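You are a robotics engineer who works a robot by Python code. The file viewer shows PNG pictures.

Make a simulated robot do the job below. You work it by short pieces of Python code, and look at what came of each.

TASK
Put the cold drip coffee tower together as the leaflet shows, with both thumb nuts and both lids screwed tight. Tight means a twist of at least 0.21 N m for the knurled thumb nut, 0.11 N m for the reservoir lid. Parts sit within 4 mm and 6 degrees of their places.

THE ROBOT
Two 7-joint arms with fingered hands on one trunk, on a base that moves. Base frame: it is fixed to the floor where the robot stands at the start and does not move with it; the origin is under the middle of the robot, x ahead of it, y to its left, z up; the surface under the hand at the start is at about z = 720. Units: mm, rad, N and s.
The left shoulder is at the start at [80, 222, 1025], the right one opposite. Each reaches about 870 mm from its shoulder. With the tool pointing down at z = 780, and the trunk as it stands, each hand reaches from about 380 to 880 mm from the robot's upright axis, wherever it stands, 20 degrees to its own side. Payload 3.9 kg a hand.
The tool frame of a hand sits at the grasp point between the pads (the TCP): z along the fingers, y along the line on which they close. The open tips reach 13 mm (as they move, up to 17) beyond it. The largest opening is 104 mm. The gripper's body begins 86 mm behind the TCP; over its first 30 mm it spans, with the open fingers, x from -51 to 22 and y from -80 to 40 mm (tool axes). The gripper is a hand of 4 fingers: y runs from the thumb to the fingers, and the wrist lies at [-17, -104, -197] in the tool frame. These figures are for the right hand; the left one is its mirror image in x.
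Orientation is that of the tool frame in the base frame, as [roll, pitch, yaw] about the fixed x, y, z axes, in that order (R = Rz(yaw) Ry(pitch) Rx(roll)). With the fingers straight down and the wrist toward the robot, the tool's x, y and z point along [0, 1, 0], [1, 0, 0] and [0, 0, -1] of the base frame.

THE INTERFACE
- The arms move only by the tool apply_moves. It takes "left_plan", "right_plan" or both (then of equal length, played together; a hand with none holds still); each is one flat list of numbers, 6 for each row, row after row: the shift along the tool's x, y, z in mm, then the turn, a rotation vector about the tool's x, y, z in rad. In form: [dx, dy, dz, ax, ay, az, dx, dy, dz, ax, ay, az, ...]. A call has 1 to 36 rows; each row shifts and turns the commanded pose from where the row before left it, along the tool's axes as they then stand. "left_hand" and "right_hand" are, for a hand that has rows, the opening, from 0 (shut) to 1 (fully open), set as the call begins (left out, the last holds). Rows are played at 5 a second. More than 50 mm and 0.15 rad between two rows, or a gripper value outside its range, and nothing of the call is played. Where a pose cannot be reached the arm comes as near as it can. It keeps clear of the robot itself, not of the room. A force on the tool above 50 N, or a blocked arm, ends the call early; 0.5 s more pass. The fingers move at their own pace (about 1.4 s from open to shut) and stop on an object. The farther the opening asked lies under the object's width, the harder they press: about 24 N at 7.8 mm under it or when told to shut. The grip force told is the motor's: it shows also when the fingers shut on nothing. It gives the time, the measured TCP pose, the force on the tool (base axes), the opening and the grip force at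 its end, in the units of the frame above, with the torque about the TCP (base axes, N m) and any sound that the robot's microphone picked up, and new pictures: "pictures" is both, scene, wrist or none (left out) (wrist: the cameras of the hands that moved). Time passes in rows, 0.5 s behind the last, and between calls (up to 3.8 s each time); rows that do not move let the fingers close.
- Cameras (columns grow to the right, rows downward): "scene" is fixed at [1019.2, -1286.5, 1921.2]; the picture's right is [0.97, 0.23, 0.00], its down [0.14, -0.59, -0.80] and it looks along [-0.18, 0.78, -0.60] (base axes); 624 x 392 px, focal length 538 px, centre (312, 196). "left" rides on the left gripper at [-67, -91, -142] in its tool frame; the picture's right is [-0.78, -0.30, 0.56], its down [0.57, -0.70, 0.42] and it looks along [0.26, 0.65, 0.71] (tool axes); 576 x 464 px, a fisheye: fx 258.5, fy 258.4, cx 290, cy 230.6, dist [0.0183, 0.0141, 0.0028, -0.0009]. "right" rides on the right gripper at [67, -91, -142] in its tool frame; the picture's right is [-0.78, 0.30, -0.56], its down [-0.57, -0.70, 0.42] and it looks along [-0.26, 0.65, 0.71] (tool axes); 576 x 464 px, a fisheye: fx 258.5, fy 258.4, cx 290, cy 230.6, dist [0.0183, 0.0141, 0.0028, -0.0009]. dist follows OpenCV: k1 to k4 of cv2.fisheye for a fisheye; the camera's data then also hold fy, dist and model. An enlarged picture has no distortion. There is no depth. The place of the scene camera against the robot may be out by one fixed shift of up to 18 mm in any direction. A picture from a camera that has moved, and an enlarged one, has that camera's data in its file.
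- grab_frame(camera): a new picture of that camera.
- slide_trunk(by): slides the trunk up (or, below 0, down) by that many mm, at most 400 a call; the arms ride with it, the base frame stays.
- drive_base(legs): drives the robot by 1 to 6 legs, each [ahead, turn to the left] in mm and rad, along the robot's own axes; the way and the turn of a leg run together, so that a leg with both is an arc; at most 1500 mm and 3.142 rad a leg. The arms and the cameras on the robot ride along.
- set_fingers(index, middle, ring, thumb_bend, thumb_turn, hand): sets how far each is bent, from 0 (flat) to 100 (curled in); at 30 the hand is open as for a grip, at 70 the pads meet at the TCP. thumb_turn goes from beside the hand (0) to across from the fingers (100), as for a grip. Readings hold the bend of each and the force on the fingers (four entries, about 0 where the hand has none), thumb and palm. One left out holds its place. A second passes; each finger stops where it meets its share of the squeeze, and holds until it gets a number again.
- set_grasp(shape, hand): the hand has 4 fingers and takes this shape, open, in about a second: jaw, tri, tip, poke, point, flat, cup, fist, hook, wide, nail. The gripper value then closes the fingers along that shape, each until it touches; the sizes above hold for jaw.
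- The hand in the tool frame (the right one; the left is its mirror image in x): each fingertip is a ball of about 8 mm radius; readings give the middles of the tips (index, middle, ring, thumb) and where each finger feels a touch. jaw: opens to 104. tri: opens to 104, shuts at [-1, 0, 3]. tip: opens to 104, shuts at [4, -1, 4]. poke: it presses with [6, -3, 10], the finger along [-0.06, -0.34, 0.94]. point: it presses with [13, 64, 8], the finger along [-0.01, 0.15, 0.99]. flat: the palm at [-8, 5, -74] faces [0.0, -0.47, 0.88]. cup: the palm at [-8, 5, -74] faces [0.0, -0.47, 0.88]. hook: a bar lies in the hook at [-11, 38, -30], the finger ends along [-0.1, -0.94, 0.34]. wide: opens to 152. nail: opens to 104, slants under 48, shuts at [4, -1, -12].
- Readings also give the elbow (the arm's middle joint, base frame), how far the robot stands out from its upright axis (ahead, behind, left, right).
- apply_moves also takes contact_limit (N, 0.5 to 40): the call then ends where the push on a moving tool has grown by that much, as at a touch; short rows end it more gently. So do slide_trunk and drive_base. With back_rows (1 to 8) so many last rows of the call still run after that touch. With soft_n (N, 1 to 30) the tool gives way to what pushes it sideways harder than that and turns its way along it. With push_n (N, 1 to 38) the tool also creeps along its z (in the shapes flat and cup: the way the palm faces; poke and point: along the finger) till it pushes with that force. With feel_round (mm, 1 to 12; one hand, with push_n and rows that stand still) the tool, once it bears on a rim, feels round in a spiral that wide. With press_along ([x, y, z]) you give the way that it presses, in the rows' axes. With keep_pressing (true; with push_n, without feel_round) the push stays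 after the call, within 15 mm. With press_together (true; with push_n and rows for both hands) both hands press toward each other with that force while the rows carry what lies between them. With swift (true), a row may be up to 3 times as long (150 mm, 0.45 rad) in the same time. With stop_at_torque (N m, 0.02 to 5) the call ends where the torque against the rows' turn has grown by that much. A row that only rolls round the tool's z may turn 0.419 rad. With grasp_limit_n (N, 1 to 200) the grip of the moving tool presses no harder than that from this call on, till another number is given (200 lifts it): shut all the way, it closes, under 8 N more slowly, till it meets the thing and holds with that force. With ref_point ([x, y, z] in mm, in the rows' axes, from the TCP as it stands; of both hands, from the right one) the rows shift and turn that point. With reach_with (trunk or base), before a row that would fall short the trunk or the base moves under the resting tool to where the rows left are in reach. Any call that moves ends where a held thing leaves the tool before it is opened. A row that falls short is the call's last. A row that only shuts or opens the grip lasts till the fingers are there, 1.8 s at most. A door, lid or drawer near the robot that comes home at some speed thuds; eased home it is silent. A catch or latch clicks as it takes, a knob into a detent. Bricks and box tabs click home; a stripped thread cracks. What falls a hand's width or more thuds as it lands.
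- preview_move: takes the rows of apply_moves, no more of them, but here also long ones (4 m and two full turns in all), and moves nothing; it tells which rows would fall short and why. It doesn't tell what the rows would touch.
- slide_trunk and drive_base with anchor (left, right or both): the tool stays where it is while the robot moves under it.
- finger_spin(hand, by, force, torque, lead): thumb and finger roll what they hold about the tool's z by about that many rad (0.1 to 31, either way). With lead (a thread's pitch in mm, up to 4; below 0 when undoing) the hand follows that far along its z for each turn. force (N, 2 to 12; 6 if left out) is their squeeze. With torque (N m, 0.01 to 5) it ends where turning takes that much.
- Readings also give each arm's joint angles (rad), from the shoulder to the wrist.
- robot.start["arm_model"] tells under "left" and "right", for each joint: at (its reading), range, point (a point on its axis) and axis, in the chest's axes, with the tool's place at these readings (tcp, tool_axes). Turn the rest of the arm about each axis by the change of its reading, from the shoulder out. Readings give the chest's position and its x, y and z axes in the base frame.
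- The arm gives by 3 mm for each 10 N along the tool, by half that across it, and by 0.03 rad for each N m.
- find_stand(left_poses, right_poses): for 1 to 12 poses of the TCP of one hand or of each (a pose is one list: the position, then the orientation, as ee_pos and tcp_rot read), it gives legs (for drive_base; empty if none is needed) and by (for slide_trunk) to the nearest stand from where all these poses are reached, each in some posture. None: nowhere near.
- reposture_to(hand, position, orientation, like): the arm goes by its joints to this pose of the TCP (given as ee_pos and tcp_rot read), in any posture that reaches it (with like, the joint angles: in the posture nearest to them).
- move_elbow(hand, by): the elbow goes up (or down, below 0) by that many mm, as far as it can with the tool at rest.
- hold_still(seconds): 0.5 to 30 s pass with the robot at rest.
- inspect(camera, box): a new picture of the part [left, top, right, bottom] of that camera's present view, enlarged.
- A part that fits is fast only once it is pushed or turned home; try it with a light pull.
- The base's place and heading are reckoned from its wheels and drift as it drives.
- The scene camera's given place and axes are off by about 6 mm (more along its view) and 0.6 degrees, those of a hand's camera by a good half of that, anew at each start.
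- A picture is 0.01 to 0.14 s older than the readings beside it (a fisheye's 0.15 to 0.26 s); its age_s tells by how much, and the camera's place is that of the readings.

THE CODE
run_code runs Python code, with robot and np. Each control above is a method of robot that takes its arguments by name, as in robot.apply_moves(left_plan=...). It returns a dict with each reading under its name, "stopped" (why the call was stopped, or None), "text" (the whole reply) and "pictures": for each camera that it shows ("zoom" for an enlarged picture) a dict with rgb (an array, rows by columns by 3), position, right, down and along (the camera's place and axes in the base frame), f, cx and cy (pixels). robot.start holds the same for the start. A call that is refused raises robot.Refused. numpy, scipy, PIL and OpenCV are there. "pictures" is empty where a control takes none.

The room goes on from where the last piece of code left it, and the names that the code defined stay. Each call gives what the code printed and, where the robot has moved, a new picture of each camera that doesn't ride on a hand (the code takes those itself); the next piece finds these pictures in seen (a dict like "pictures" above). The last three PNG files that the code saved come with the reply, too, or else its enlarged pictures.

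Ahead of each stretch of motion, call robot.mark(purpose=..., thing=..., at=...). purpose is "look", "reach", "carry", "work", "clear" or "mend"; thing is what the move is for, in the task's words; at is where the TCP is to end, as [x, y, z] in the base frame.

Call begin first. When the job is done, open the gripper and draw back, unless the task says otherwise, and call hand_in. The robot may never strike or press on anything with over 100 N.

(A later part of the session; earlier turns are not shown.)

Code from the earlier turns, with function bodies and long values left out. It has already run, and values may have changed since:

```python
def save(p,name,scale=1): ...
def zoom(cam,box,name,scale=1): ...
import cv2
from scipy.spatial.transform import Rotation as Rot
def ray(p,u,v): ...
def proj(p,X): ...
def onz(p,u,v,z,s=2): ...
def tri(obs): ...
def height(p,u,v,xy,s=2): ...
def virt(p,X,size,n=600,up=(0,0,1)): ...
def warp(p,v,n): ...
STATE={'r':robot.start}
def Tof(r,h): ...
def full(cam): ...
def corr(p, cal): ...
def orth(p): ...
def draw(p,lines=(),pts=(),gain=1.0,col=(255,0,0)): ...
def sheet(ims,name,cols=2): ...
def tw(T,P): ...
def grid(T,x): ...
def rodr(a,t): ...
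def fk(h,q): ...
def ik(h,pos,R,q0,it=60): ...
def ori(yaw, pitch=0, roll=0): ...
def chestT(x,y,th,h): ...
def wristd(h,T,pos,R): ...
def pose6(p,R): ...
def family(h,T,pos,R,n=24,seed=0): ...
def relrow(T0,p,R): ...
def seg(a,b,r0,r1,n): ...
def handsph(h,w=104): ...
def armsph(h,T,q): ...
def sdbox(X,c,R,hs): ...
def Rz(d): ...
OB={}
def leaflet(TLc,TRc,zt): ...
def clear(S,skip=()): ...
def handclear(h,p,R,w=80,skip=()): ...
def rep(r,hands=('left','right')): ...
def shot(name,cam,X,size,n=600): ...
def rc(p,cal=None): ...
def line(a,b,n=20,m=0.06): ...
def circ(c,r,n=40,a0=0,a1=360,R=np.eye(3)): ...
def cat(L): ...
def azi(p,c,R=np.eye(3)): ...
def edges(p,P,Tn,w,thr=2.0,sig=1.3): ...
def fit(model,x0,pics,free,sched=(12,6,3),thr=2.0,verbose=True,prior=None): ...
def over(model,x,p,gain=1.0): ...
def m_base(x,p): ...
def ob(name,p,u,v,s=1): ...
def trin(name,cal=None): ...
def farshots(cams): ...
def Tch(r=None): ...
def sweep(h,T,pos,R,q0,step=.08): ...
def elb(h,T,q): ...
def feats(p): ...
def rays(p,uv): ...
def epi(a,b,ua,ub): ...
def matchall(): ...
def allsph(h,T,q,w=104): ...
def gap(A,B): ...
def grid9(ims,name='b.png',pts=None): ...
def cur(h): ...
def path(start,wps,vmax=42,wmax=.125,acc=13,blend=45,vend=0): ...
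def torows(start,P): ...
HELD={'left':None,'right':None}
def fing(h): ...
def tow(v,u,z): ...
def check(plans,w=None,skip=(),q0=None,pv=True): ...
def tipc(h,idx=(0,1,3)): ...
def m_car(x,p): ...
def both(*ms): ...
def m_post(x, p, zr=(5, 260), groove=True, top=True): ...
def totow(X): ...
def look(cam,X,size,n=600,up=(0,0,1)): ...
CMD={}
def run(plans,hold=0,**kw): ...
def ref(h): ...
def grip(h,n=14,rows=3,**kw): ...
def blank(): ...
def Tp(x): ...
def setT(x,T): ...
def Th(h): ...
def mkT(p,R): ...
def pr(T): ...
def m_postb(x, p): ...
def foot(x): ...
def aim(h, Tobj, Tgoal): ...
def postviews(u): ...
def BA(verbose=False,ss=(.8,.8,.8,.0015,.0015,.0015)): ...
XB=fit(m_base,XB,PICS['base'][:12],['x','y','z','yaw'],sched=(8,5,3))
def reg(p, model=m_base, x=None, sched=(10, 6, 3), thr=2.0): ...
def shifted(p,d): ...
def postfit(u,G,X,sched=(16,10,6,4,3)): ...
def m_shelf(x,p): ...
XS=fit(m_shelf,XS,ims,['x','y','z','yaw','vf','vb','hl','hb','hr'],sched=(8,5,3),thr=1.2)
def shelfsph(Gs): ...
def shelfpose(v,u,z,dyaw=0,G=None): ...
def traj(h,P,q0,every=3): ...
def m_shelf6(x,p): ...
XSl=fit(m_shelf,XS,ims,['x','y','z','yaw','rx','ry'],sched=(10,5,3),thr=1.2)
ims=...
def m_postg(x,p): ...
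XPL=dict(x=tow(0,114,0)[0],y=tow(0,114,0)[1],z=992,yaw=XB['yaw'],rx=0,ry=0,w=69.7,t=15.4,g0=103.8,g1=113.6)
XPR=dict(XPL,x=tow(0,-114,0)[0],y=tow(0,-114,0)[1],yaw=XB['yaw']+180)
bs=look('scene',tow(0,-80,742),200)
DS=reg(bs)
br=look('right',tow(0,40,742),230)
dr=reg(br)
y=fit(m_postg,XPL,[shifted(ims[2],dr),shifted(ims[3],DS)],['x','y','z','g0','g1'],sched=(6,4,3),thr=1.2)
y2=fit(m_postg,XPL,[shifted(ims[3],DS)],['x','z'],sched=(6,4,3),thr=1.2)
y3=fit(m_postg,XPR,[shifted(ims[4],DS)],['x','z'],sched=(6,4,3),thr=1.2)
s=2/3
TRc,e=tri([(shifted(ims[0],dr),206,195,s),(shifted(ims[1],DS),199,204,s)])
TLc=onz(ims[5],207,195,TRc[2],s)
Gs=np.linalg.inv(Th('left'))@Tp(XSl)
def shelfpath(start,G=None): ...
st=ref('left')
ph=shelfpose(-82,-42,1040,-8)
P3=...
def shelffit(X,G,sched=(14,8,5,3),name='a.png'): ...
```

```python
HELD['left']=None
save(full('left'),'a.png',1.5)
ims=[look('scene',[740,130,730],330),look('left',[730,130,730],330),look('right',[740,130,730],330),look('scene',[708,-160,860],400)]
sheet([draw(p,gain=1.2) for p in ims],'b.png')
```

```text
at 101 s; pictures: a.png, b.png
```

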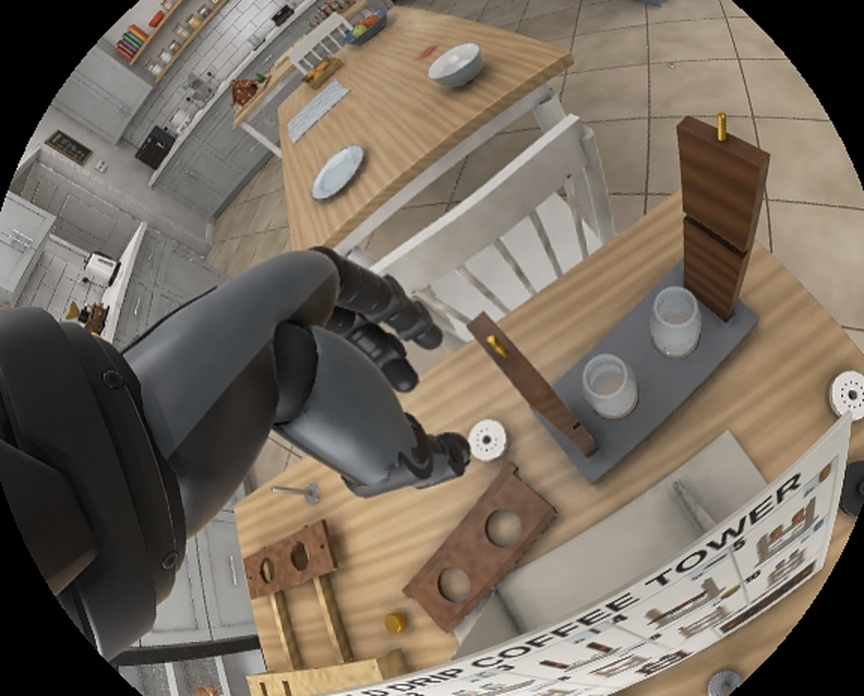

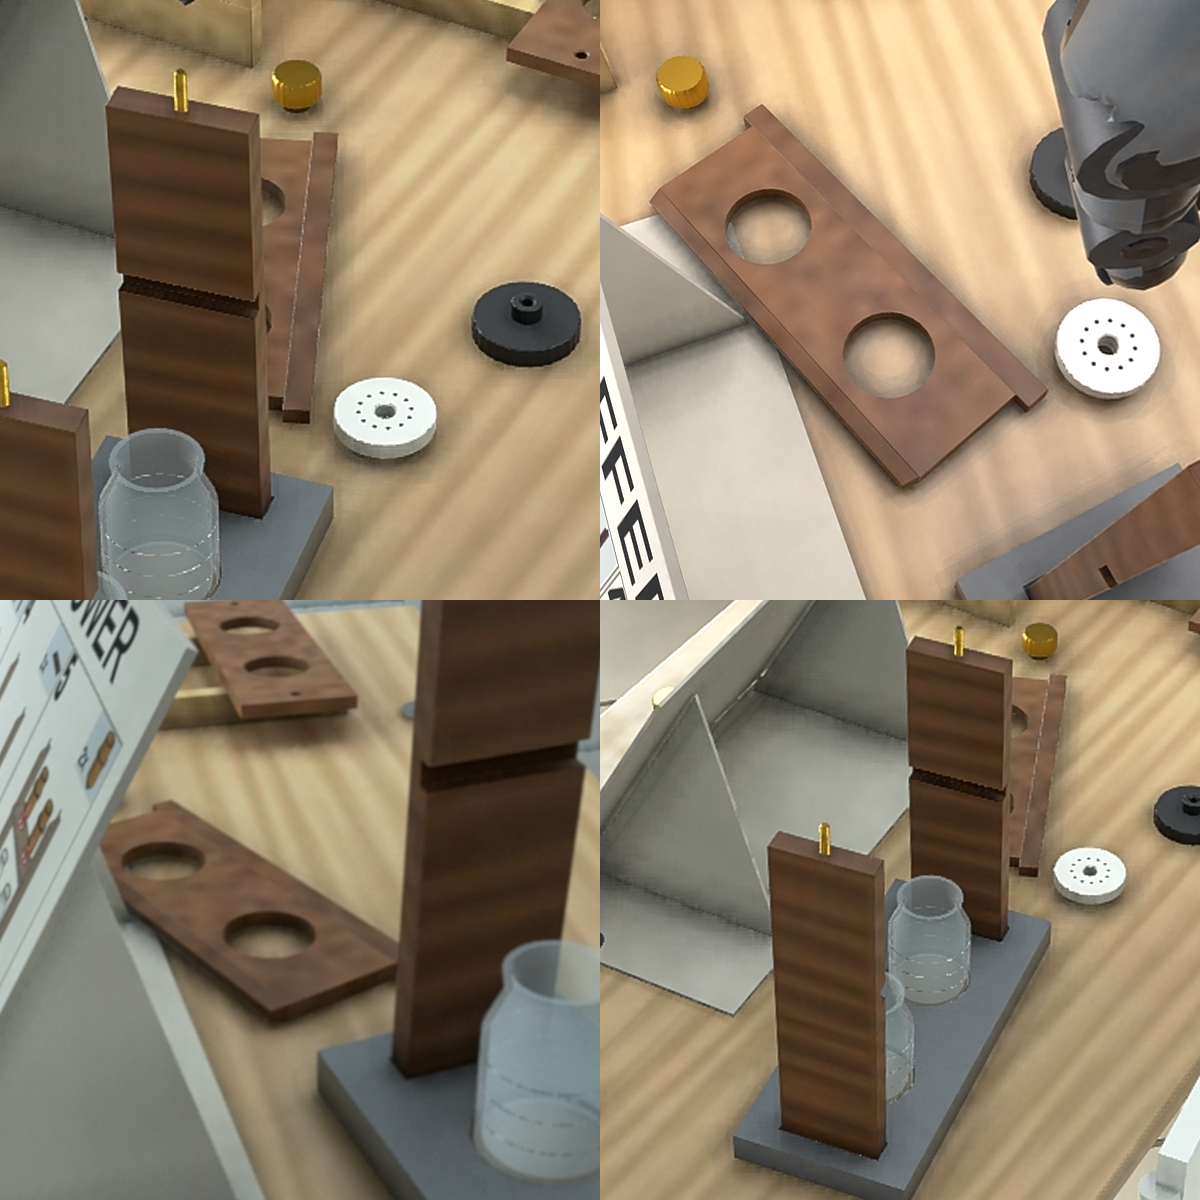

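```python
p=ims[1]
for n,q in dict(lipA=(163,103),lipB=(447,394),leadA=(49,203),leadB=(303,488),h1=(168,226),h2=(289,355),disc=(508,344)).items(): print(n,onz(p,*q,731,1))
h2=onz(p,289,355,731,1);h1=onz(p,168,226,731,1)
ims2=[look('left',h2,75),look('left',h1,75),look('right',h2,75),look('left',[897,425,756],75)]
sheet([draw(p,gain=1.3) for p in ims2],'b.png')
```

```text
lipA [736.41 285.99 731.  ]
lipB [762.29  40.62 731.  ]
leadA [645.64 262.34 731.  ]
leadB [671.84  42.39 731.  ]
h1 [694.3  210.33 731.  ]
h2 [706.5  105.74 731.  ]
disc [806.93  44.36 731.  ]
at 101 s; pictures: b.png
```

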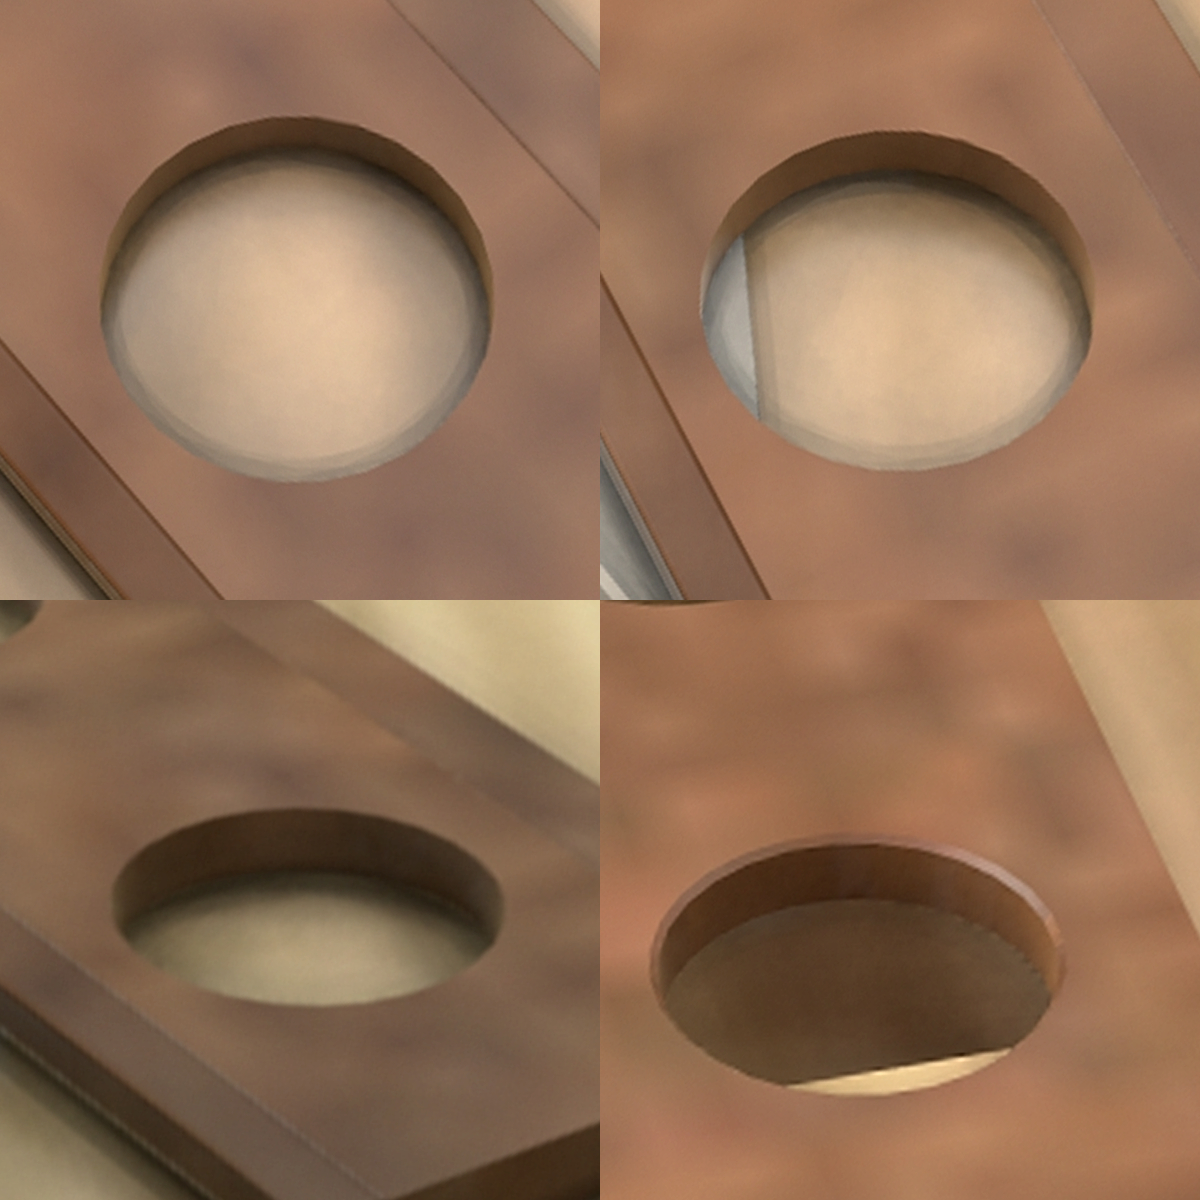

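```python
r=robot.hold_still(seconds=0.5);rep(r);fing('left')
T=Th('left');tp=tw(T,r['left_fingertips'])
a=look('right',tw(T,[0,8,-5])[0],110);b=look('scene',tw(T,[0,8,-5])[0],110)
g=[tw(T,[[-11,y,-40],[-11,y,20]]) for y in range(-40,61,20)]+[tw(T,[[-11,-40,z],[-11,60,z]]) for z in(-40,-20,0,20)]
sheet([draw(a,g,tp.tolist(),1.8),draw(b,g,tp.tolist(),1.8)],'a.png')
```

```text
t 101.1 stopped None
  left [699.1, -14.9, 1046.9] yaw/pitch/roll -16.4 -6.0 0.1 F [-0.6, 0.5, 0.2] M [0.04, 0.03, 0.0] w 0.0 gf 0.1 
    q [0.937, 0.766, -0.853, 2.189, 0.77, -1.778, 1.3] elbow [591.9, 348.0, 1127.7]
  right [519.4, -389.5, 944.2] yaw/pitch/roll 55.0 0.0 -0.0 F [0.6, 0.1, -0.4] M [0.0, 0.02, -0.02] w 50.3 gf 0.0 
    q [0.691, 1.806, -0.965, 1.955, 2.354, -0.883, -1.22] elbow [157.7, -430.0, 1288.9]
left tips [[-8.5, 12.2, 4.0], [10.3, 4.9, 5.4], [30.2, 4.4, -0.1], [-0.7, -5.8, 3.1]] ff [0.1, 0.0, 0.0, 0.0, 0.1, 0.0] bend [65.0, 71.0, 71.0, 70.0, 100.0] jaw
at 101 s; pictures: scene, a.png
```

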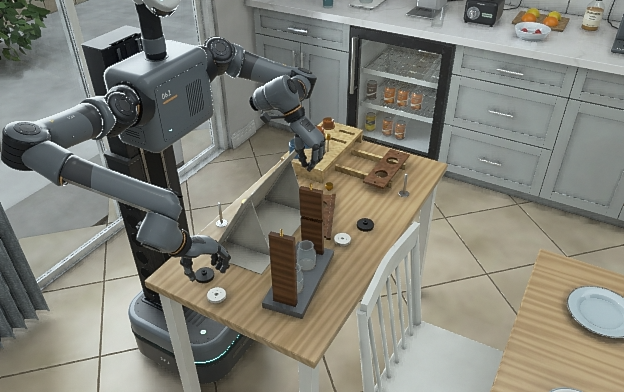

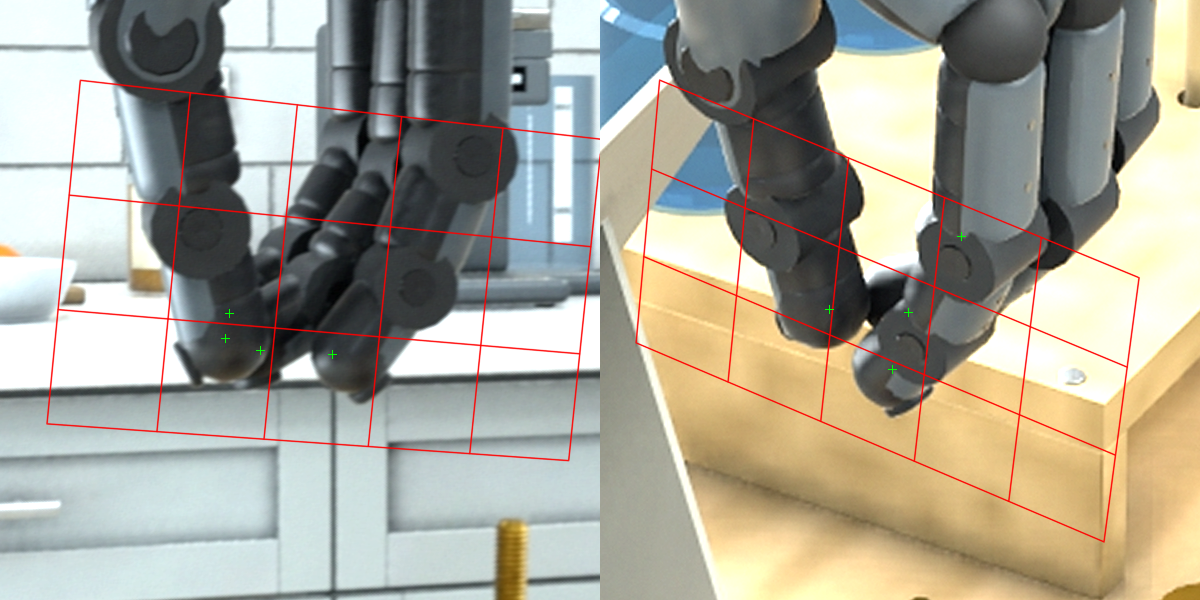

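```python
XF=dict(XS,x=700.4,y=158,z=731.5,yaw=186.6,rx=0,ry=0,hr=24.3)
pl=[look('left',[706,105,731],150),look('left',[694,210,731],150),look('right',[700,158,731],260),shifted(look('scene',[740,160,731],220),DS)]
XF=fit(m_shelf,XF,pl,['x','y','z','yaw','rx','ry','hr'],sched=(10,6,3),thr=1.2)
print(tw(Tp(XF),[[-49.8,-121,0],[-49.8,121,0],[32,-112,0],[32,112,0]]))
gf_=onz(ims[1],147,322,723,1);print('gusset foot',gf_)
e=TLc-TRc;e/=np.linalg.norm(e);nn=np.array([e[1],-e[0],0]);print('along',(gf_-TRc)@e,'ahead',(gf_-TRc)@nn)
for k in [k for k in OB if k.startswith('gus')]: del OB[k]
for i,al in enumerate((420.5-(gf_-TRc)@e,(gf_-TRc)@e)):
    A=TRc+e*al+nn*-24;A[2]=937;Bp=TRc+e*al+nn*((gf_-TRc)@nn);Bp[2]=722;d=A-Bp;Lg=np.linalg.norm(d);d/=Lg;m=np.cross(e,d);m*=-np.sign(m@nn)
    OB['gus%d'%i]=((A+Bp)/2+m*20,np.c_[d,e,m],(Lg/2,2,20))
OB.pop('shelf',None);OB['disc1']=((806,44,729),np.eye(3),(25,25,8));OB['nut1']=((701,320,733),np.eye(3),(14,14,12))
T=Tch()
for roll in(0,-8,-15):
  for pitch in (0,-5):
    R=ori(XF['yaw']+90,pitch,roll);p=np.array([XF['x'],XF['y'],734.])
    f=sweep('left',T,p,R,[.9,1.0,-1.4,1.5,2,-.5,-.8])
    print(roll,pitch,handclear('left',p,R,70),[(int(elb('left',T,q)[2]),clear(armsph('left',T,q))[0],round(float(q[5]),1)) for q in f[::8]])
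sheet([cv2.resize(over(m_shelf,XF,p,1.3),(300,300),interpolation=cv2.INTER_AREA) for p in pl],'a.png',4)
```

```text
{'x': 700.28, 'y': 154.33, 'z': 732.25, 'yaw': 187.0, 'rx': 1.17, 'ry': 1.89, 'hr': 24.5} n [102, 86, 147, 87] med 0.58
[[734.97 280.5  733.07]
 [764.43  40.32 729.7 ]
 [654.89 261.58 734.36]
 [682.16  39.27 731.25]]
gusset foot [654.75 169.13 723.  ]
along 340.33960308662154 ahead 15.811671193492655
0 0 (-10, 'sheet', 51) [(1234, -3, -0.2), (1223, -2, -0.1), (1204, -1, -0.2), (1161, 0, -0.3), (1107, 0, -0.6), (1041, -3, -0.8), (975, -9, -1.1), (936, -30, -1.4), (934, -45, -1.6)]
0 -5 (-10, 'sheet', 51) [(939, -42, 1.4), (973, -24, 1.2), (1027, -13, 0.9), (1084, -11, 0.7), (1131, -10, 0.5), (1168, -10, 0.3), (1193, -10, 0.2), (1210, -11, 0.2), (1222, -11, 0.1), (1231, -11, 0.0), (1238, -11, 0.0), (1201, -11, -0.2), (1152, -10, -0.4), (1094, -11, -0.7), (1025, -14, -1.0), (963, -26, -1.3), (933, -44, -1.5), (939, -48, -1.6)]
-8 0 (3, 'sheet', 51) [(1220, 12, -0.4), (1196, 14, -0.4), (1158, 17, -0.5), (1106, 17, -0.7), (1042, 12, -0.9), (979, -1, -1.2), (940, -20, -1.5), (938, -37, -1.7), (964, -43, -1.8)]
-8 -5 (4, 'sheet', 51) [(1237, 5, -0.3), (1217, 5, -0.3), (1181, 5, -0.4), (1131, 5, -0.6), (1069, 3, -0.9), (1002, -7, -1.2), (951, -22, -1.4), (936, -36, -1.7), (953, -42, -1.8)]
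-15 0 (17, 'sheet', 51) [(1205, 25, -0.5), (1174, 27, -0.6), (1131, 28, -0.7), (1075, 26, -0.9), (1012, 19, -1.2), (961, -4, -1.5), (941, -32, -1.7), (953, -40, -1.8)]
-15 -5 (17, 'sheet', 51) [(1222, 20, -0.5), (1195, 19, -0.5), (1153, 18, -0.7), (1100, 17, -0.9), (1036, 12, -1.1), (977, -5, -1.4), (945, -33, -1.6), (946, -41, -1.8), (973, -36, -1.8)]
at 101 s; pictures: a.png
```

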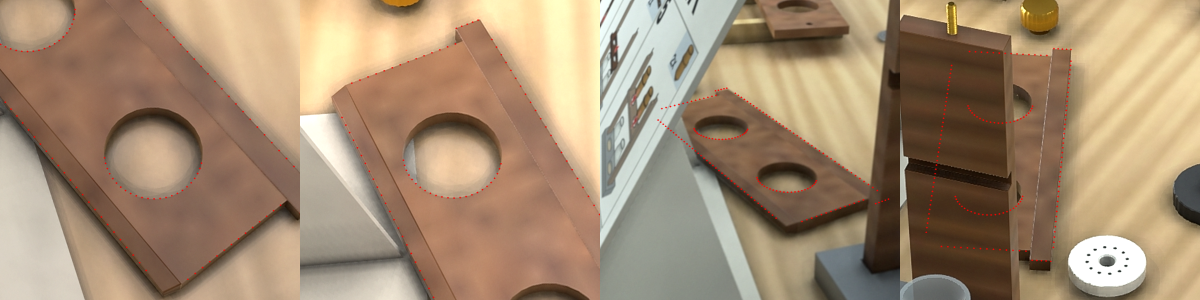

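```python
CMD.pop('left',None)
hL=tw(Tp(XF),[0,-52,0])[0];print(hL)
Rd=ori(-110)
p1=np.r_[hL[:2],752]+Rd@[-1.5,-1,0]
PL=path(ref('left'),[((800,140,1030),ori(-75),70),((785,220,830),Rd,50),(p1+[12,2,22],None,15),(p1,)],vmax=40,acc=9)
PD=path(PL[-1],[(p1+[0,0,-17],None,1),(p1+[66,0,-17],)])
q=check({'left':PL+PD},w={'left':0},pv=False);traj('left',PL+PD,STATE['r']['left_joint angles'],3);blank()
```

```text
[693.95 205.94 732.97]
rows 28 {('left', 'hand'): (17, 'gus1', 38, 'row 23'), ('left', 'arm'): (43, 'sheet', 14, 'row 22')} between arms 326
   left end q [ 0.44  0.88 -0.64  1.37  1.66 -1.23 -1.47] elbow [ 508.  432. 1056.] limit margin 0.25
    0 [ 701.  -12. 1047.] [ 0.93  0.78 -0.84  2.19  0.78 -1.76  1.27] 1124 
    3 [ 723.   21. 1043.] [ 0.83  0.93 -0.74  2.22  0.86 -1.56  0.99] 1127 
    6 [ 757.   75. 1037.] [ 0.69  1.11 -0.57  2.16  1.14 -1.28  0.45] 1141 
    9 [ 790.  128. 1024.] [ 0.62  1.18 -0.45  1.98  1.5  -1.2  -0.2 ] 1149 
    12 [793. 177. 938.] [ 0.52  1.13 -0.46  1.77  1.7  -1.25 -0.81] 1124 
    15 [774. 214. 832.] [ 0.47  1.02 -0.54  1.55  1.73 -1.32 -1.3 ] 1092 
    18 [711. 210. 778.] [ 0.29  1.05 -0.57  1.71  1.67 -1.19 -1.31] 1077 
    21 [693. 207. 752.] [ 0.25  1.03 -0.6   1.72  1.63 -1.14 -1.32] 1068 
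    24 [723. 207. 735.] [ 0.34  0.94 -0.63  1.54  1.64 -1.17 -1.4 ] 1057 
    27 [759. 207. 735.] [ 0.44  0.88 -0.64  1.37  1.66 -1.23 -1.47] 1055
at 101 s; pictures: n.png
```

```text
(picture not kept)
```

```python
robot.mark(purpose='mend',thing='shelf',at=[float(p1[0]),float(p1[1]),735])
r=robot.set_grasp(shape='tri',hand='left');STATE['r']=r
PL=path(ref('left'),[((800,140,1030),ori(-75),70),((785,220,830),Rd,50),(p1+[12,2,22],None,15),(p1,)],vmax=40,acc=9)
r=run({'left':PL},left_hand=0.0,grasp_limit_n=5,hold=1);fing('left')
tp=tw(Th('left'),r['left_fingertips'])
ims=[look('left',hL,130),look('right',hL,130)]
y=fit(m_shelf,XF,ims[:1],['x','y'],sched=(10,6,3),thr=1.2)
print('tips from hole',tp-tw(Tp(y),[0,-52,0]))
sheet([draw(dict(rc(p),rgb=over(m_shelf,XF,p,1.3)),pts=tp.tolist()) for p in ims],'a.png')
```

```text
t 107.2 stopped None
  left [689.6, 207.3, 753.0] yaw/pitch/roll -110.0 -0.2 -0.2 F [-1.2, 0.5, 0.0] M [0.0, -0.02, -0.02] w 0.2 gf 5.6 
    q [0.239, 1.023, -0.593, 1.733, 1.621, -1.141, -1.311] elbow [463.4, 482.4, 1069.5]
   miss [-3.28 -0.09  1.  ] [0.25 0.09 0.  ]
left tips [[-6.9, 3.8, 4.2], [11.8, 2.0, 2.6], [30.1, -5.7, -61.1], [0.1, -7.5, 3.1]] ff [0.0, 0.0, 0.1, 0.0, 0.1, 0.1] bend [71.0, 71.0, 100.0, 70.0, 100.0] tri
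{'x': 699.42, 'y': 154.46} n [93] med 0.64
tips from hole [[-11.28   0.04  15.83]
 [  6.91  -4.67  17.39]
 [ 26.84  -3.97  81.06]
 [ -0.83   8.26  16.95]]
at 107 s; pictures: scene, a.png
```

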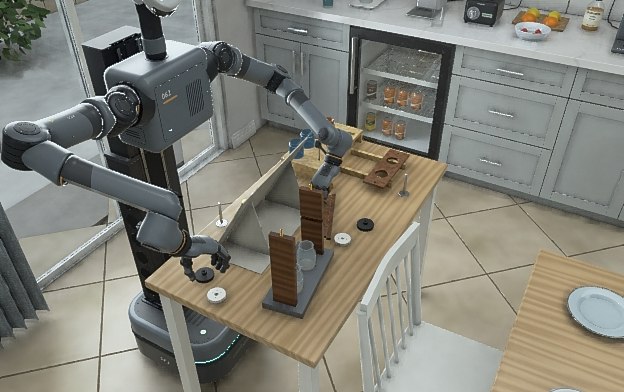

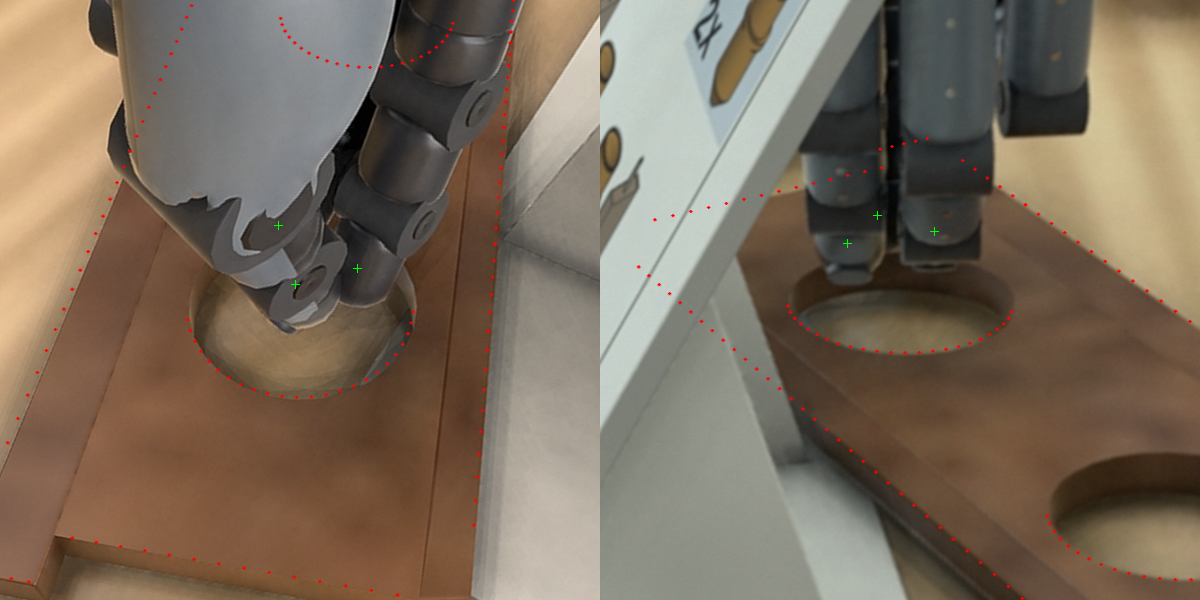

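```python
CMD.pop('left',None)
pc,Rc=ref('left')
r=run({'left':[(pc+[3,0,-z],Rc) for z in(3,7,11,14,16.5,18.5,20,21.5,23,24.5)]},contact_limit=3);fing('left')
zt=cur('left')[0][2];print('touch',zt)
if r['stopped'] and zt<737:
    pc,Rc=ref('left')
    r=run({'left':path((pc,Rc),[(pc+[2,0,1.5],None,1),(pc+[68,0,1.5],)],vmax=9,acc=3)},contact_limit=10)
ims=[look('left',[735,155,731],270),look('right',[735,155,731],270)]
sheet([draw(p,gain=1.3) for p in ims],'a.png')
```

```text
t 109.7 stopped stopped in row 10 (left hand): the force on the tool changed by as much as was asked; the commanded pose now lies on the row's line, as far along as the tool got
  left [694.9, 207.0, 731.8] yaw/pitch/roll -110.0 -0.2 -0.2 F [-0.1, -0.3, 1.0] M [0.02, 0.0, -0.01] w 0.2 gf 5.5 
    q [0.255, 0.977, -0.616, 1.658, 1.607, -1.136, -1.353] elbow [465.3, 471.2, 1057.1]
   {'stopped in row 10 (left hand)': "the force on the tool changed by as much as was asked; the commanded pose now lies on the row's line, as far along as the tool got"}
left tips [[-6.9, 3.8, 4.2], [11.8, 2.0, 2.6], [30.7, -4.3, -62.8], [0.2, -5.8, 2.9]] ff [0.0, 0.0, 0.1, 0.1, 0.0, 0.0] bend [71.0, 71.0, 100.0, 70.0, 100.0] tri
touch 731.8
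t 113.2 stopped None
  left [761.6, 208.3, 733.4] yaw/pitch/roll -110.0 -0.2 -0.2 F [0.2, 0.0, -0.2] M [0.01, 0.0, 0.0] w 0.2 gf 4.8 
    q [0.447, 0.855, -0.625, 1.344, 1.637, -1.243, -1.473] elbow [508.5, 430.4, 1054.9]
   miss [-1.3  1.3  0.1] [ 0. -0.  0.]
at 113 s; pictures: scene, a.png
```

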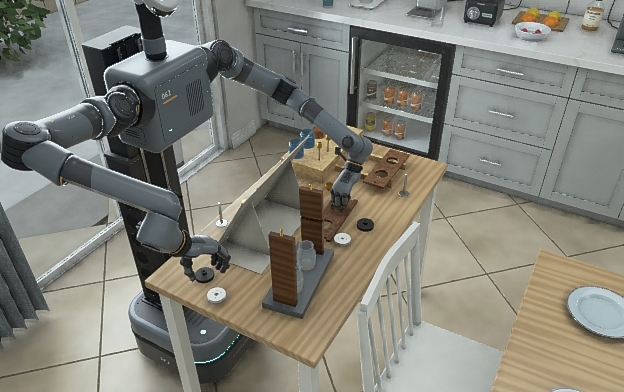

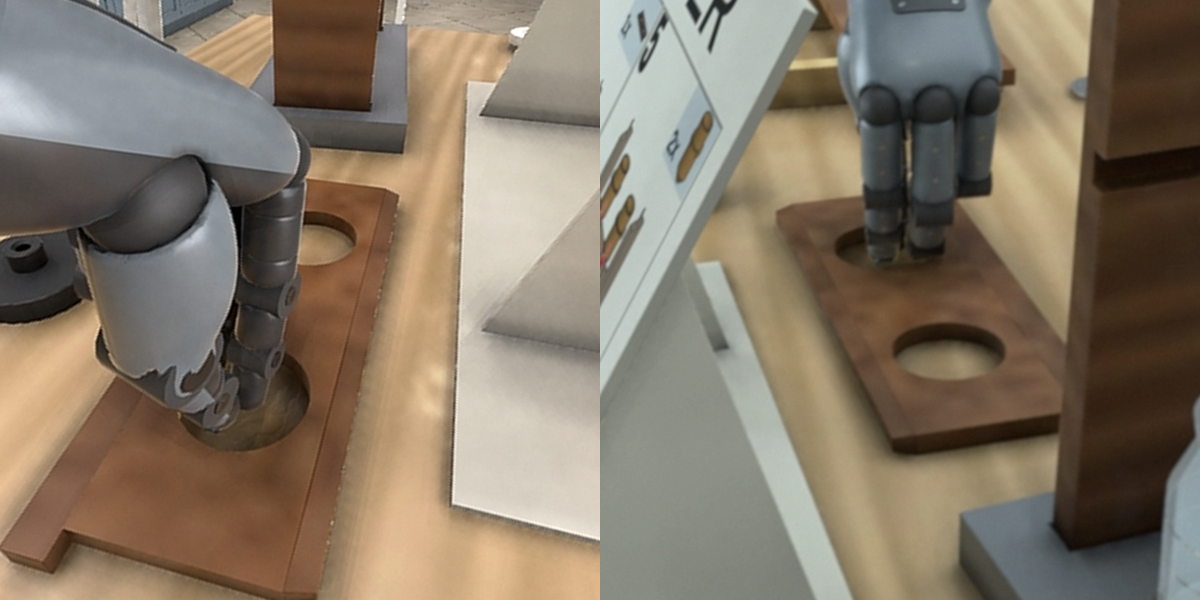

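```python
h1=onz(ims[0],246,398,730.7,1);h2=onz(ims[0],308,238,730.7,1);print(h1,h2,onz(ims[1],349,352,730.7,1))
d=h1-h2;XF.update(x=(h1[0]+h2[0])/2,y=(h1[1]+h2[1])/2,z=730.7,yaw=np.degrees(np.arctan2(d[1],d[0]))+90,rx=0,ry=0)
pl=[ims[0],ims[1],shifted(look('scene',[760,160,731],240),DS)]
XF=fit(m_shelf,XF,pl,['x','y','yaw'],sched=(14,8,5,3),thr=1.2)
y=fit(m_shelf,XF,pl[:1],['x','y','yaw'],sched=(8,5,3),thr=1.2)
sheet([cv2.resize(over(m_shelf,XF,p,1.3),(400,400),interpolation=cv2.INTER_AREA) for p in pl],'a.png',3)
Rb=ori(XF['yaw']+90);pb=np.array([XF['x'],XF['y'],733.])+Rb@[0,1.2,0]
pc,Rc=ref('left')
PL=path((pc,Rc),[(pc+[-3,0,22],None,8),(pb+[0,0,22],Rb,8),(pb+[0,0,13],)],vmax=16,acc=6)
check({'left':PL+[(pb,Rb)]},w={'left':78},pv=False)
```

```text
[753.18 209.61 730.7 ] [731.88 106.03 730.7 ] [730.85 103.55 730.7 ]
{'x': 742.85, 'y': 156.37, 'yaw': 167.14} n [138, 133, 132] med 0.81
{'x': 742.8, 'y': 156.39, 'yaw': 167.21} n [138] med 1.0
rows 9 {('left', 'hand'): (26, 'disc1', 25, 'row 9'), ('left', 'arm'): (20, 'sheet', 12, 'row 9')} between arms 328
   left end q [ 0.4   0.84 -0.66  1.5   1.53 -1.1  -1.22] elbow [ 498.  429. 1042.] limit margin 0.75
at 113 s; pictures: a.png
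```

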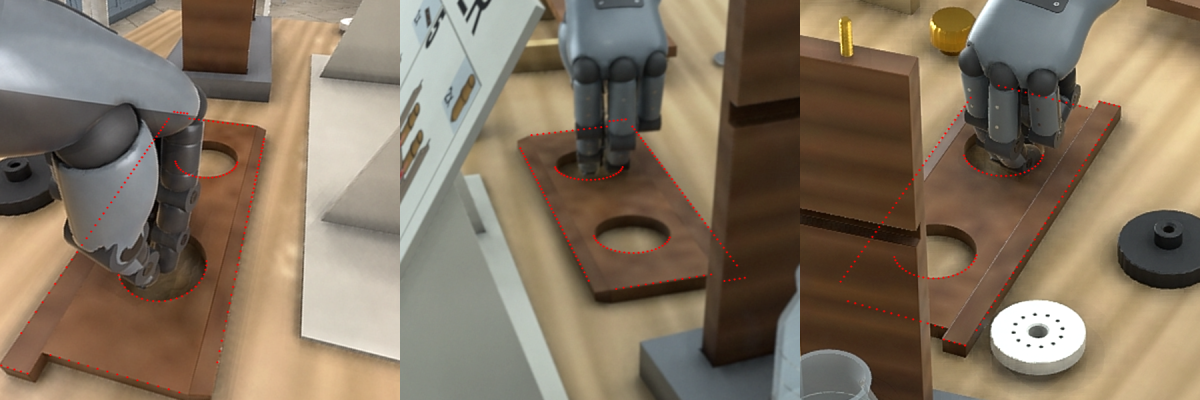

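```python
robot.mark(purpose='mend',thing='shelf',at=[float(x) for x in pb])
r=run({'left':path((pc,Rc),[(pc+[-3,-2,19],)],vmax=12,acc=8,vend=6)})
PL=path(ref('left'),[(pb+[0,0,20],Rb,8),(pb+[0,0,14],)],vmax=13,acc=6)
r=run({'left':PL},left_hand=0.74,hold=1);fing('left')
tp=tw(Th('left'),r['left_fingertips'])
ims=[look('left',Tp(XF)[:3,3],190),look('right',Tp(XF)[:3,3],160)]
y=fit(m_shelf,XF,ims[:1],['x','y'],sched=(10,6,3),thr=1.2)
print('tips in shelf frame',tw(np.linalg.inv(Tp(y)),tp))
sheet([draw(dict(rc(p),rgb=over(m_shelf,XF,p,1.3)),pts=tp.tolist()) for p in ims],'a.png')
```

```text
t 114.2 stopped None
  left [757.8, 205.1, 752.0] yaw/pitch/roll -110.0 -0.2 -0.2 F [0.6, -0.3, -0.2] M [0.02, 0.01, 0.02] w 0.2 gf 4.9 
    q [0.431, 0.892, -0.607, 1.421, 1.641, -1.253, -1.424] elbow [503.5, 438.8, 1057.9]
   miss [-2.1  0.1 -0.3] [ 0. -0. -0.]
t 116.1 stopped None
  left [742.6, 157.5, 747.3] yaw/pitch/roll -102.8 0.3 0.1 F [0.7, 0.2, 0.3] M [0.01, 0.01, 0.0] w 76.1 gf 0.0 
    q [0.389, 0.857, -0.634, 1.543, 1.538, -1.121, -1.199] elbow [495.0, 433.3, 1047.0]
   miss [0.02 2.3  0.3 ] [-0.27  0.    0.02]
left tips [[-11.1, 46.3, 4.1], [10.6, 46.0, 3.9], [30.1, -7.1, -54.5], [-0.2, -46.6, 3.4]] ff [0.0, 0.0, 0.1, 0.0, 0.0, 0.0] bend [40.0, 41.0, 95.0, 41.0, 99.0] tri
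{'x': 742.28, 'y': 156.98} n [112] med 0.42
tips in shelf frame [[ 10.87  45.75  12.7 ]
 [-10.82  45.44  12.92]
 [-30.24  -7.94  71.1 ]
 [  0.02 -47.16  12.99]]
at 116 s; pictures: scene, a.png
```

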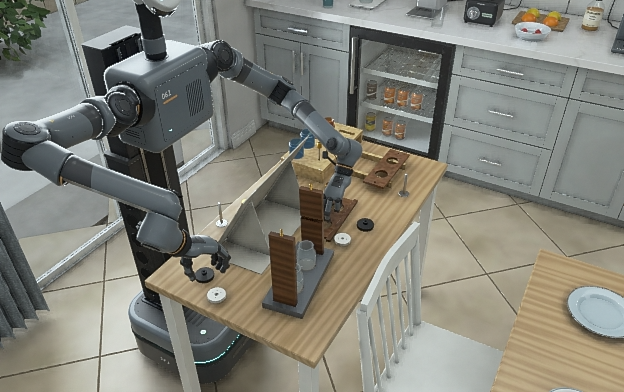

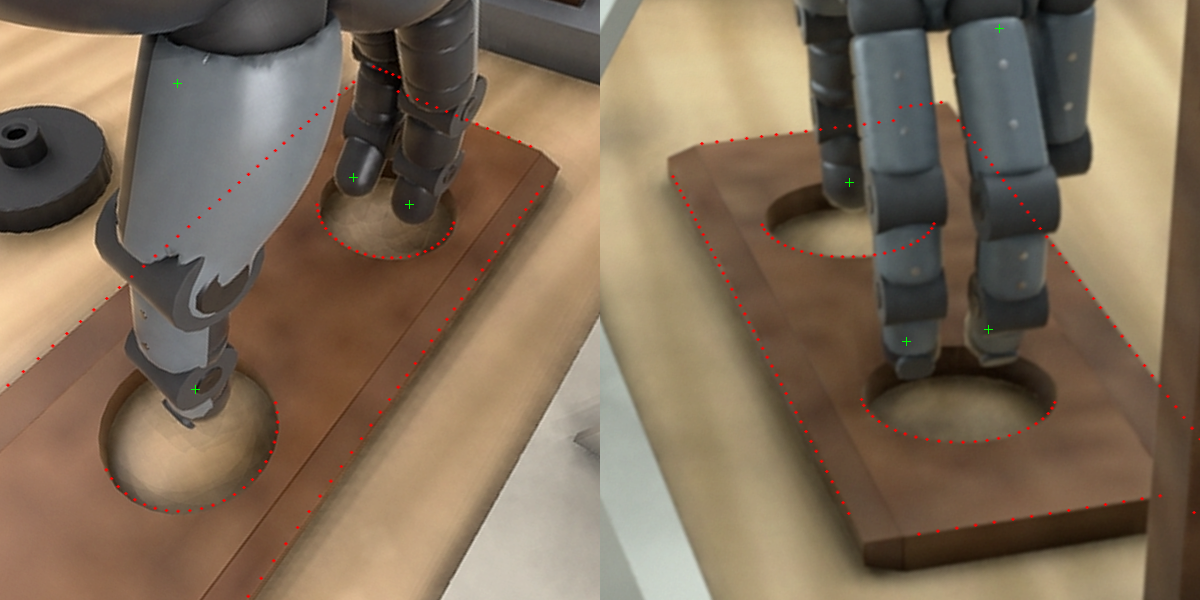

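```python
pc,Rc=ref('left')
r=run({'left':[(pc+[0,-0.7,-z],Rc) for z in(3,7,10.5,13,15,16.5,18,19.5)]},contact_limit=2.5);fing('left')
r=grip('left',11,6)
pc,Rc=ref('left')
r=run({'left':[(pc+[0,0,z],Rc) for z in(2,6,11,14)]},hold=3);fing('left')
def sfit(X,G,h='left',views=None,sched=(14,8,5,3),free=('x','y','z','yaw','rx','ry')):
    X=setT(X,Th(h)@G);T=Tp(X)
    ims=[look('left',T[:3,3],260),look('right',T[:3,3],260),shifted(look('scene',T[:3,3],260),DS)]
    X=fit(m_shelf,X,ims,list(free),sched=sched,thr=1.2)
    print('tips in shelf frame',tw(np.linalg.inv(Tp(X))@Th(h),STATE['r'][h+'_fingertips']).round(1).tolist())
    sheet([cv2.resize(over(m_shelf,X,p,1.3),(400,400),interpolation=cv2.INTER_AREA) for p in ims],'a.png',3)
    return X
Gf=np.linalg.inv(mkT(pc,Rc))@Tp(XF)
XF2=sfit(XF,Gf)
```

```text
t 118.2 stopped stopped in row 8 (left hand): the force on the tool changed by as much as was asked; the commanded pose now lies on the row's line, as far along as the tool got
  left [740.5, 154.7, 732.1] yaw/pitch/roll -102.9 0.4 0.0 F [0.4, -0.2, 0.9] M [-0.04, -0.02, 0.0] w 76.1 gf 0.1 
    q [0.391, 0.829, -0.646, 1.501, 1.531, -1.107, -1.229] elbow [495.4, 427.1, 1040.0]
   {'left_touch': [None, [11.2, 47.5, 13.0], None, None], 'stopped in row 8 (left hand)': "the force on the tool changed by as much as was asked; the commanded pose now lies on the row's line, as far along as the tool got"}
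left tips [[-11.1, 46.3, 4.1], [10.6, 46.0, 3.9], [30.1, -7.1, -54.5], [-0.2, -46.6, 3.4]] ff [0.0, 0.7, 0.0, 0.0, 0.0, 0.0] bend [40.0, 41.0, 95.0, 41.0, 99.0] tri
t 120.3 stopped None
  left [740.5, 154.9, 732.1] yaw/pitch/roll -102.8 0.3 0.0 F [0.5, 0.8, 1.1] M [0.09, 0.0, 0.0] w 52.2 gf 10.4 
    q [0.393, 0.829, -0.648, 1.501, 1.527, -1.107, -1.225] elbow [495.4, 427.1, 1040.0]
   miss [0.  0.2 0. ] [ 0.11 -0.03  0.11]
   {'left_mean force': [0.1, 0.14, 1.21], 'left_touch': [[-13.4, 29.4, 3.8], [13.6, 28.9, 4.3], None, [0.0, -31.1, 3.9]]}
left tips [[-9.6, 33.1, 3.6], [10.8, 34.0, 4.3], [30.4, -6.7, -62.4], [0.2, -35.1, 3.2]] ff [5.8, 4.6, 0.0, 0.0, 12.1, 0.1] bend [50.0, 50.0, 100.0, 50.0, 100.0] tri
t 121.8 stopped None
  left [741.4, 155.7, 746.0] yaw/pitch/roll -102.8 0.3 0.0 F [0.9, 0.1, -0.3] M [-0.03, 0.0, 0.01] w 51.7 gf 10.9 
    q [0.387, 0.853, -0.632, 1.543, 1.534, -1.121, -1.199] elbow [493.2, 435.4, 1048.0]
   miss [ 0.9  1.  -0.1] [ 0.06 -0.01  0.11]
   {'left_mean force': [0.1, 0.38, -0.74], 'left_touch': [[-11.7, 28.7, 4.0], [14.4, 30.0, 3.5], None, [-0.3, -29.2, 3.0]]}
left tips [[-9.6, 33.1, 3.6], [10.8, 34.0, 4.3], [30.7, -4.9, -63.4], [0.2, -35.1, 3.2]] ff [5.9, 4.4, 0.0, 0.0, 10.4, 0.0] bend [50.0, 50.0, 100.0, 50.0, 100.0] tri
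{'x': 743.44, 'y': 157.76, 'z': 744.81, 'yaw': 166.38, 'rx': 0.29, 'ry': 0.74} n [137, 132, 119] med 0.67
tips in shelf frame [[10.6, 35.7, -2.3], [-9.8, 36.3, -2.8], [-28.6, -3.3, 64.8], [1.8, -32.6, -2.3]]
at 122 s; pictures: scene, a.png
```

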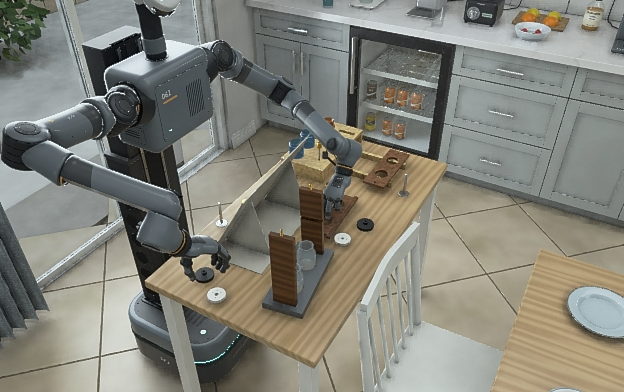

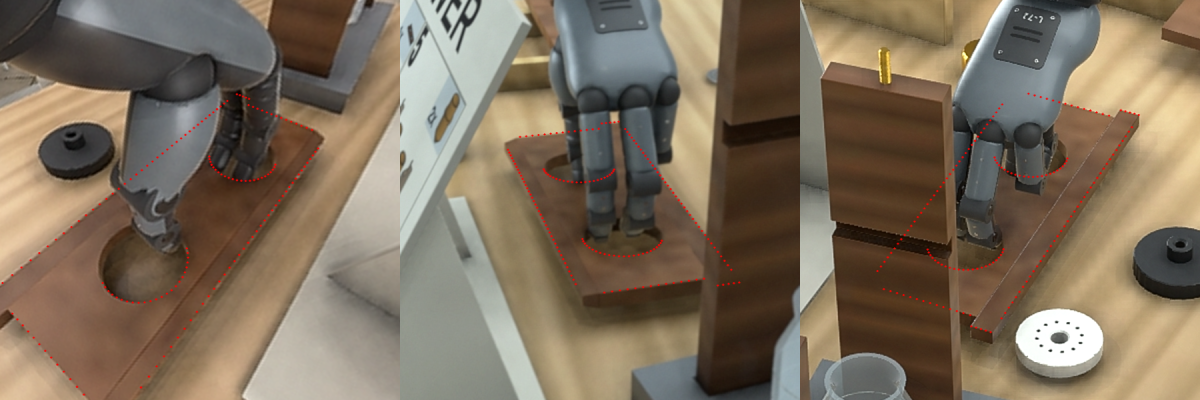

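```python
Gf=np.linalg.inv(Th('left'))@Tp(XF2)
a0=look('left',Tp(XF2)[:3,3],200);y0=fit(m_shelf,XF2,[a0],['z','rx','ry'],sched=(5,3),thr=1.2);G0=np.linalg.inv(Th('left'))@Tp(y0)
r=robot.hold_still(seconds=3);rep(r,('left',));fing('left')
a1=look('left',Tp(XF2)[:3,3],200);y1=fit(m_shelf,setT(XF2,Th('left')@Gf),[a1],['z','rx','ry'],sched=(5,3),thr=1.2);G1=np.linalg.inv(Th('left'))@Tp(y1)
print(G0[:3,3],G1[:3,3],np.degrees(Rot.from_matrix(G0[:3,:3].T@G1[:3,:3]).as_rotvec()));blank()
```

```text
{'z': 744.72, 'rx': -0.76, 'ry': -0.22} n [116] med 0.42
t 124.8 stopped None
  left [741.4, 155.6, 745.9] yaw/pitch/roll -102.8 0.3 0.0 F [0.5, -0.5, -0.6] M [0.0, -0.01, -0.01] w 51.7 gf 10.4 
    q [0.387, 0.853, -0.632, 1.543, 1.534, -1.121, -1.199] elbow [493.2, 435.4, 1048.0]
left tips [[-9.6, 33.1, 3.6], [10.8, 34.0, 4.3], [30.7, -4.9, -63.4], [0.2, -35.1, 3.2]] ff [5.8, 4.5, 0.1, 0.0, 10.4, 0.0] bend [50.0, 50.0, 100.0, 50.0, 100.0] tri
{'z': 744.38, 'rx': -0.99, 'ry': -0.44} n [117] med 0.56
[ 1.54 -2.47  1.27] [ 1.54 -2.47  1.51] [ 0.1   0.15 -0.  ]
at 125 s; pictures: scene, n.png
```

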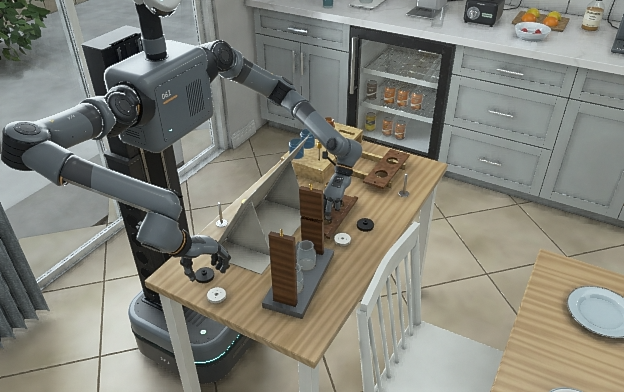

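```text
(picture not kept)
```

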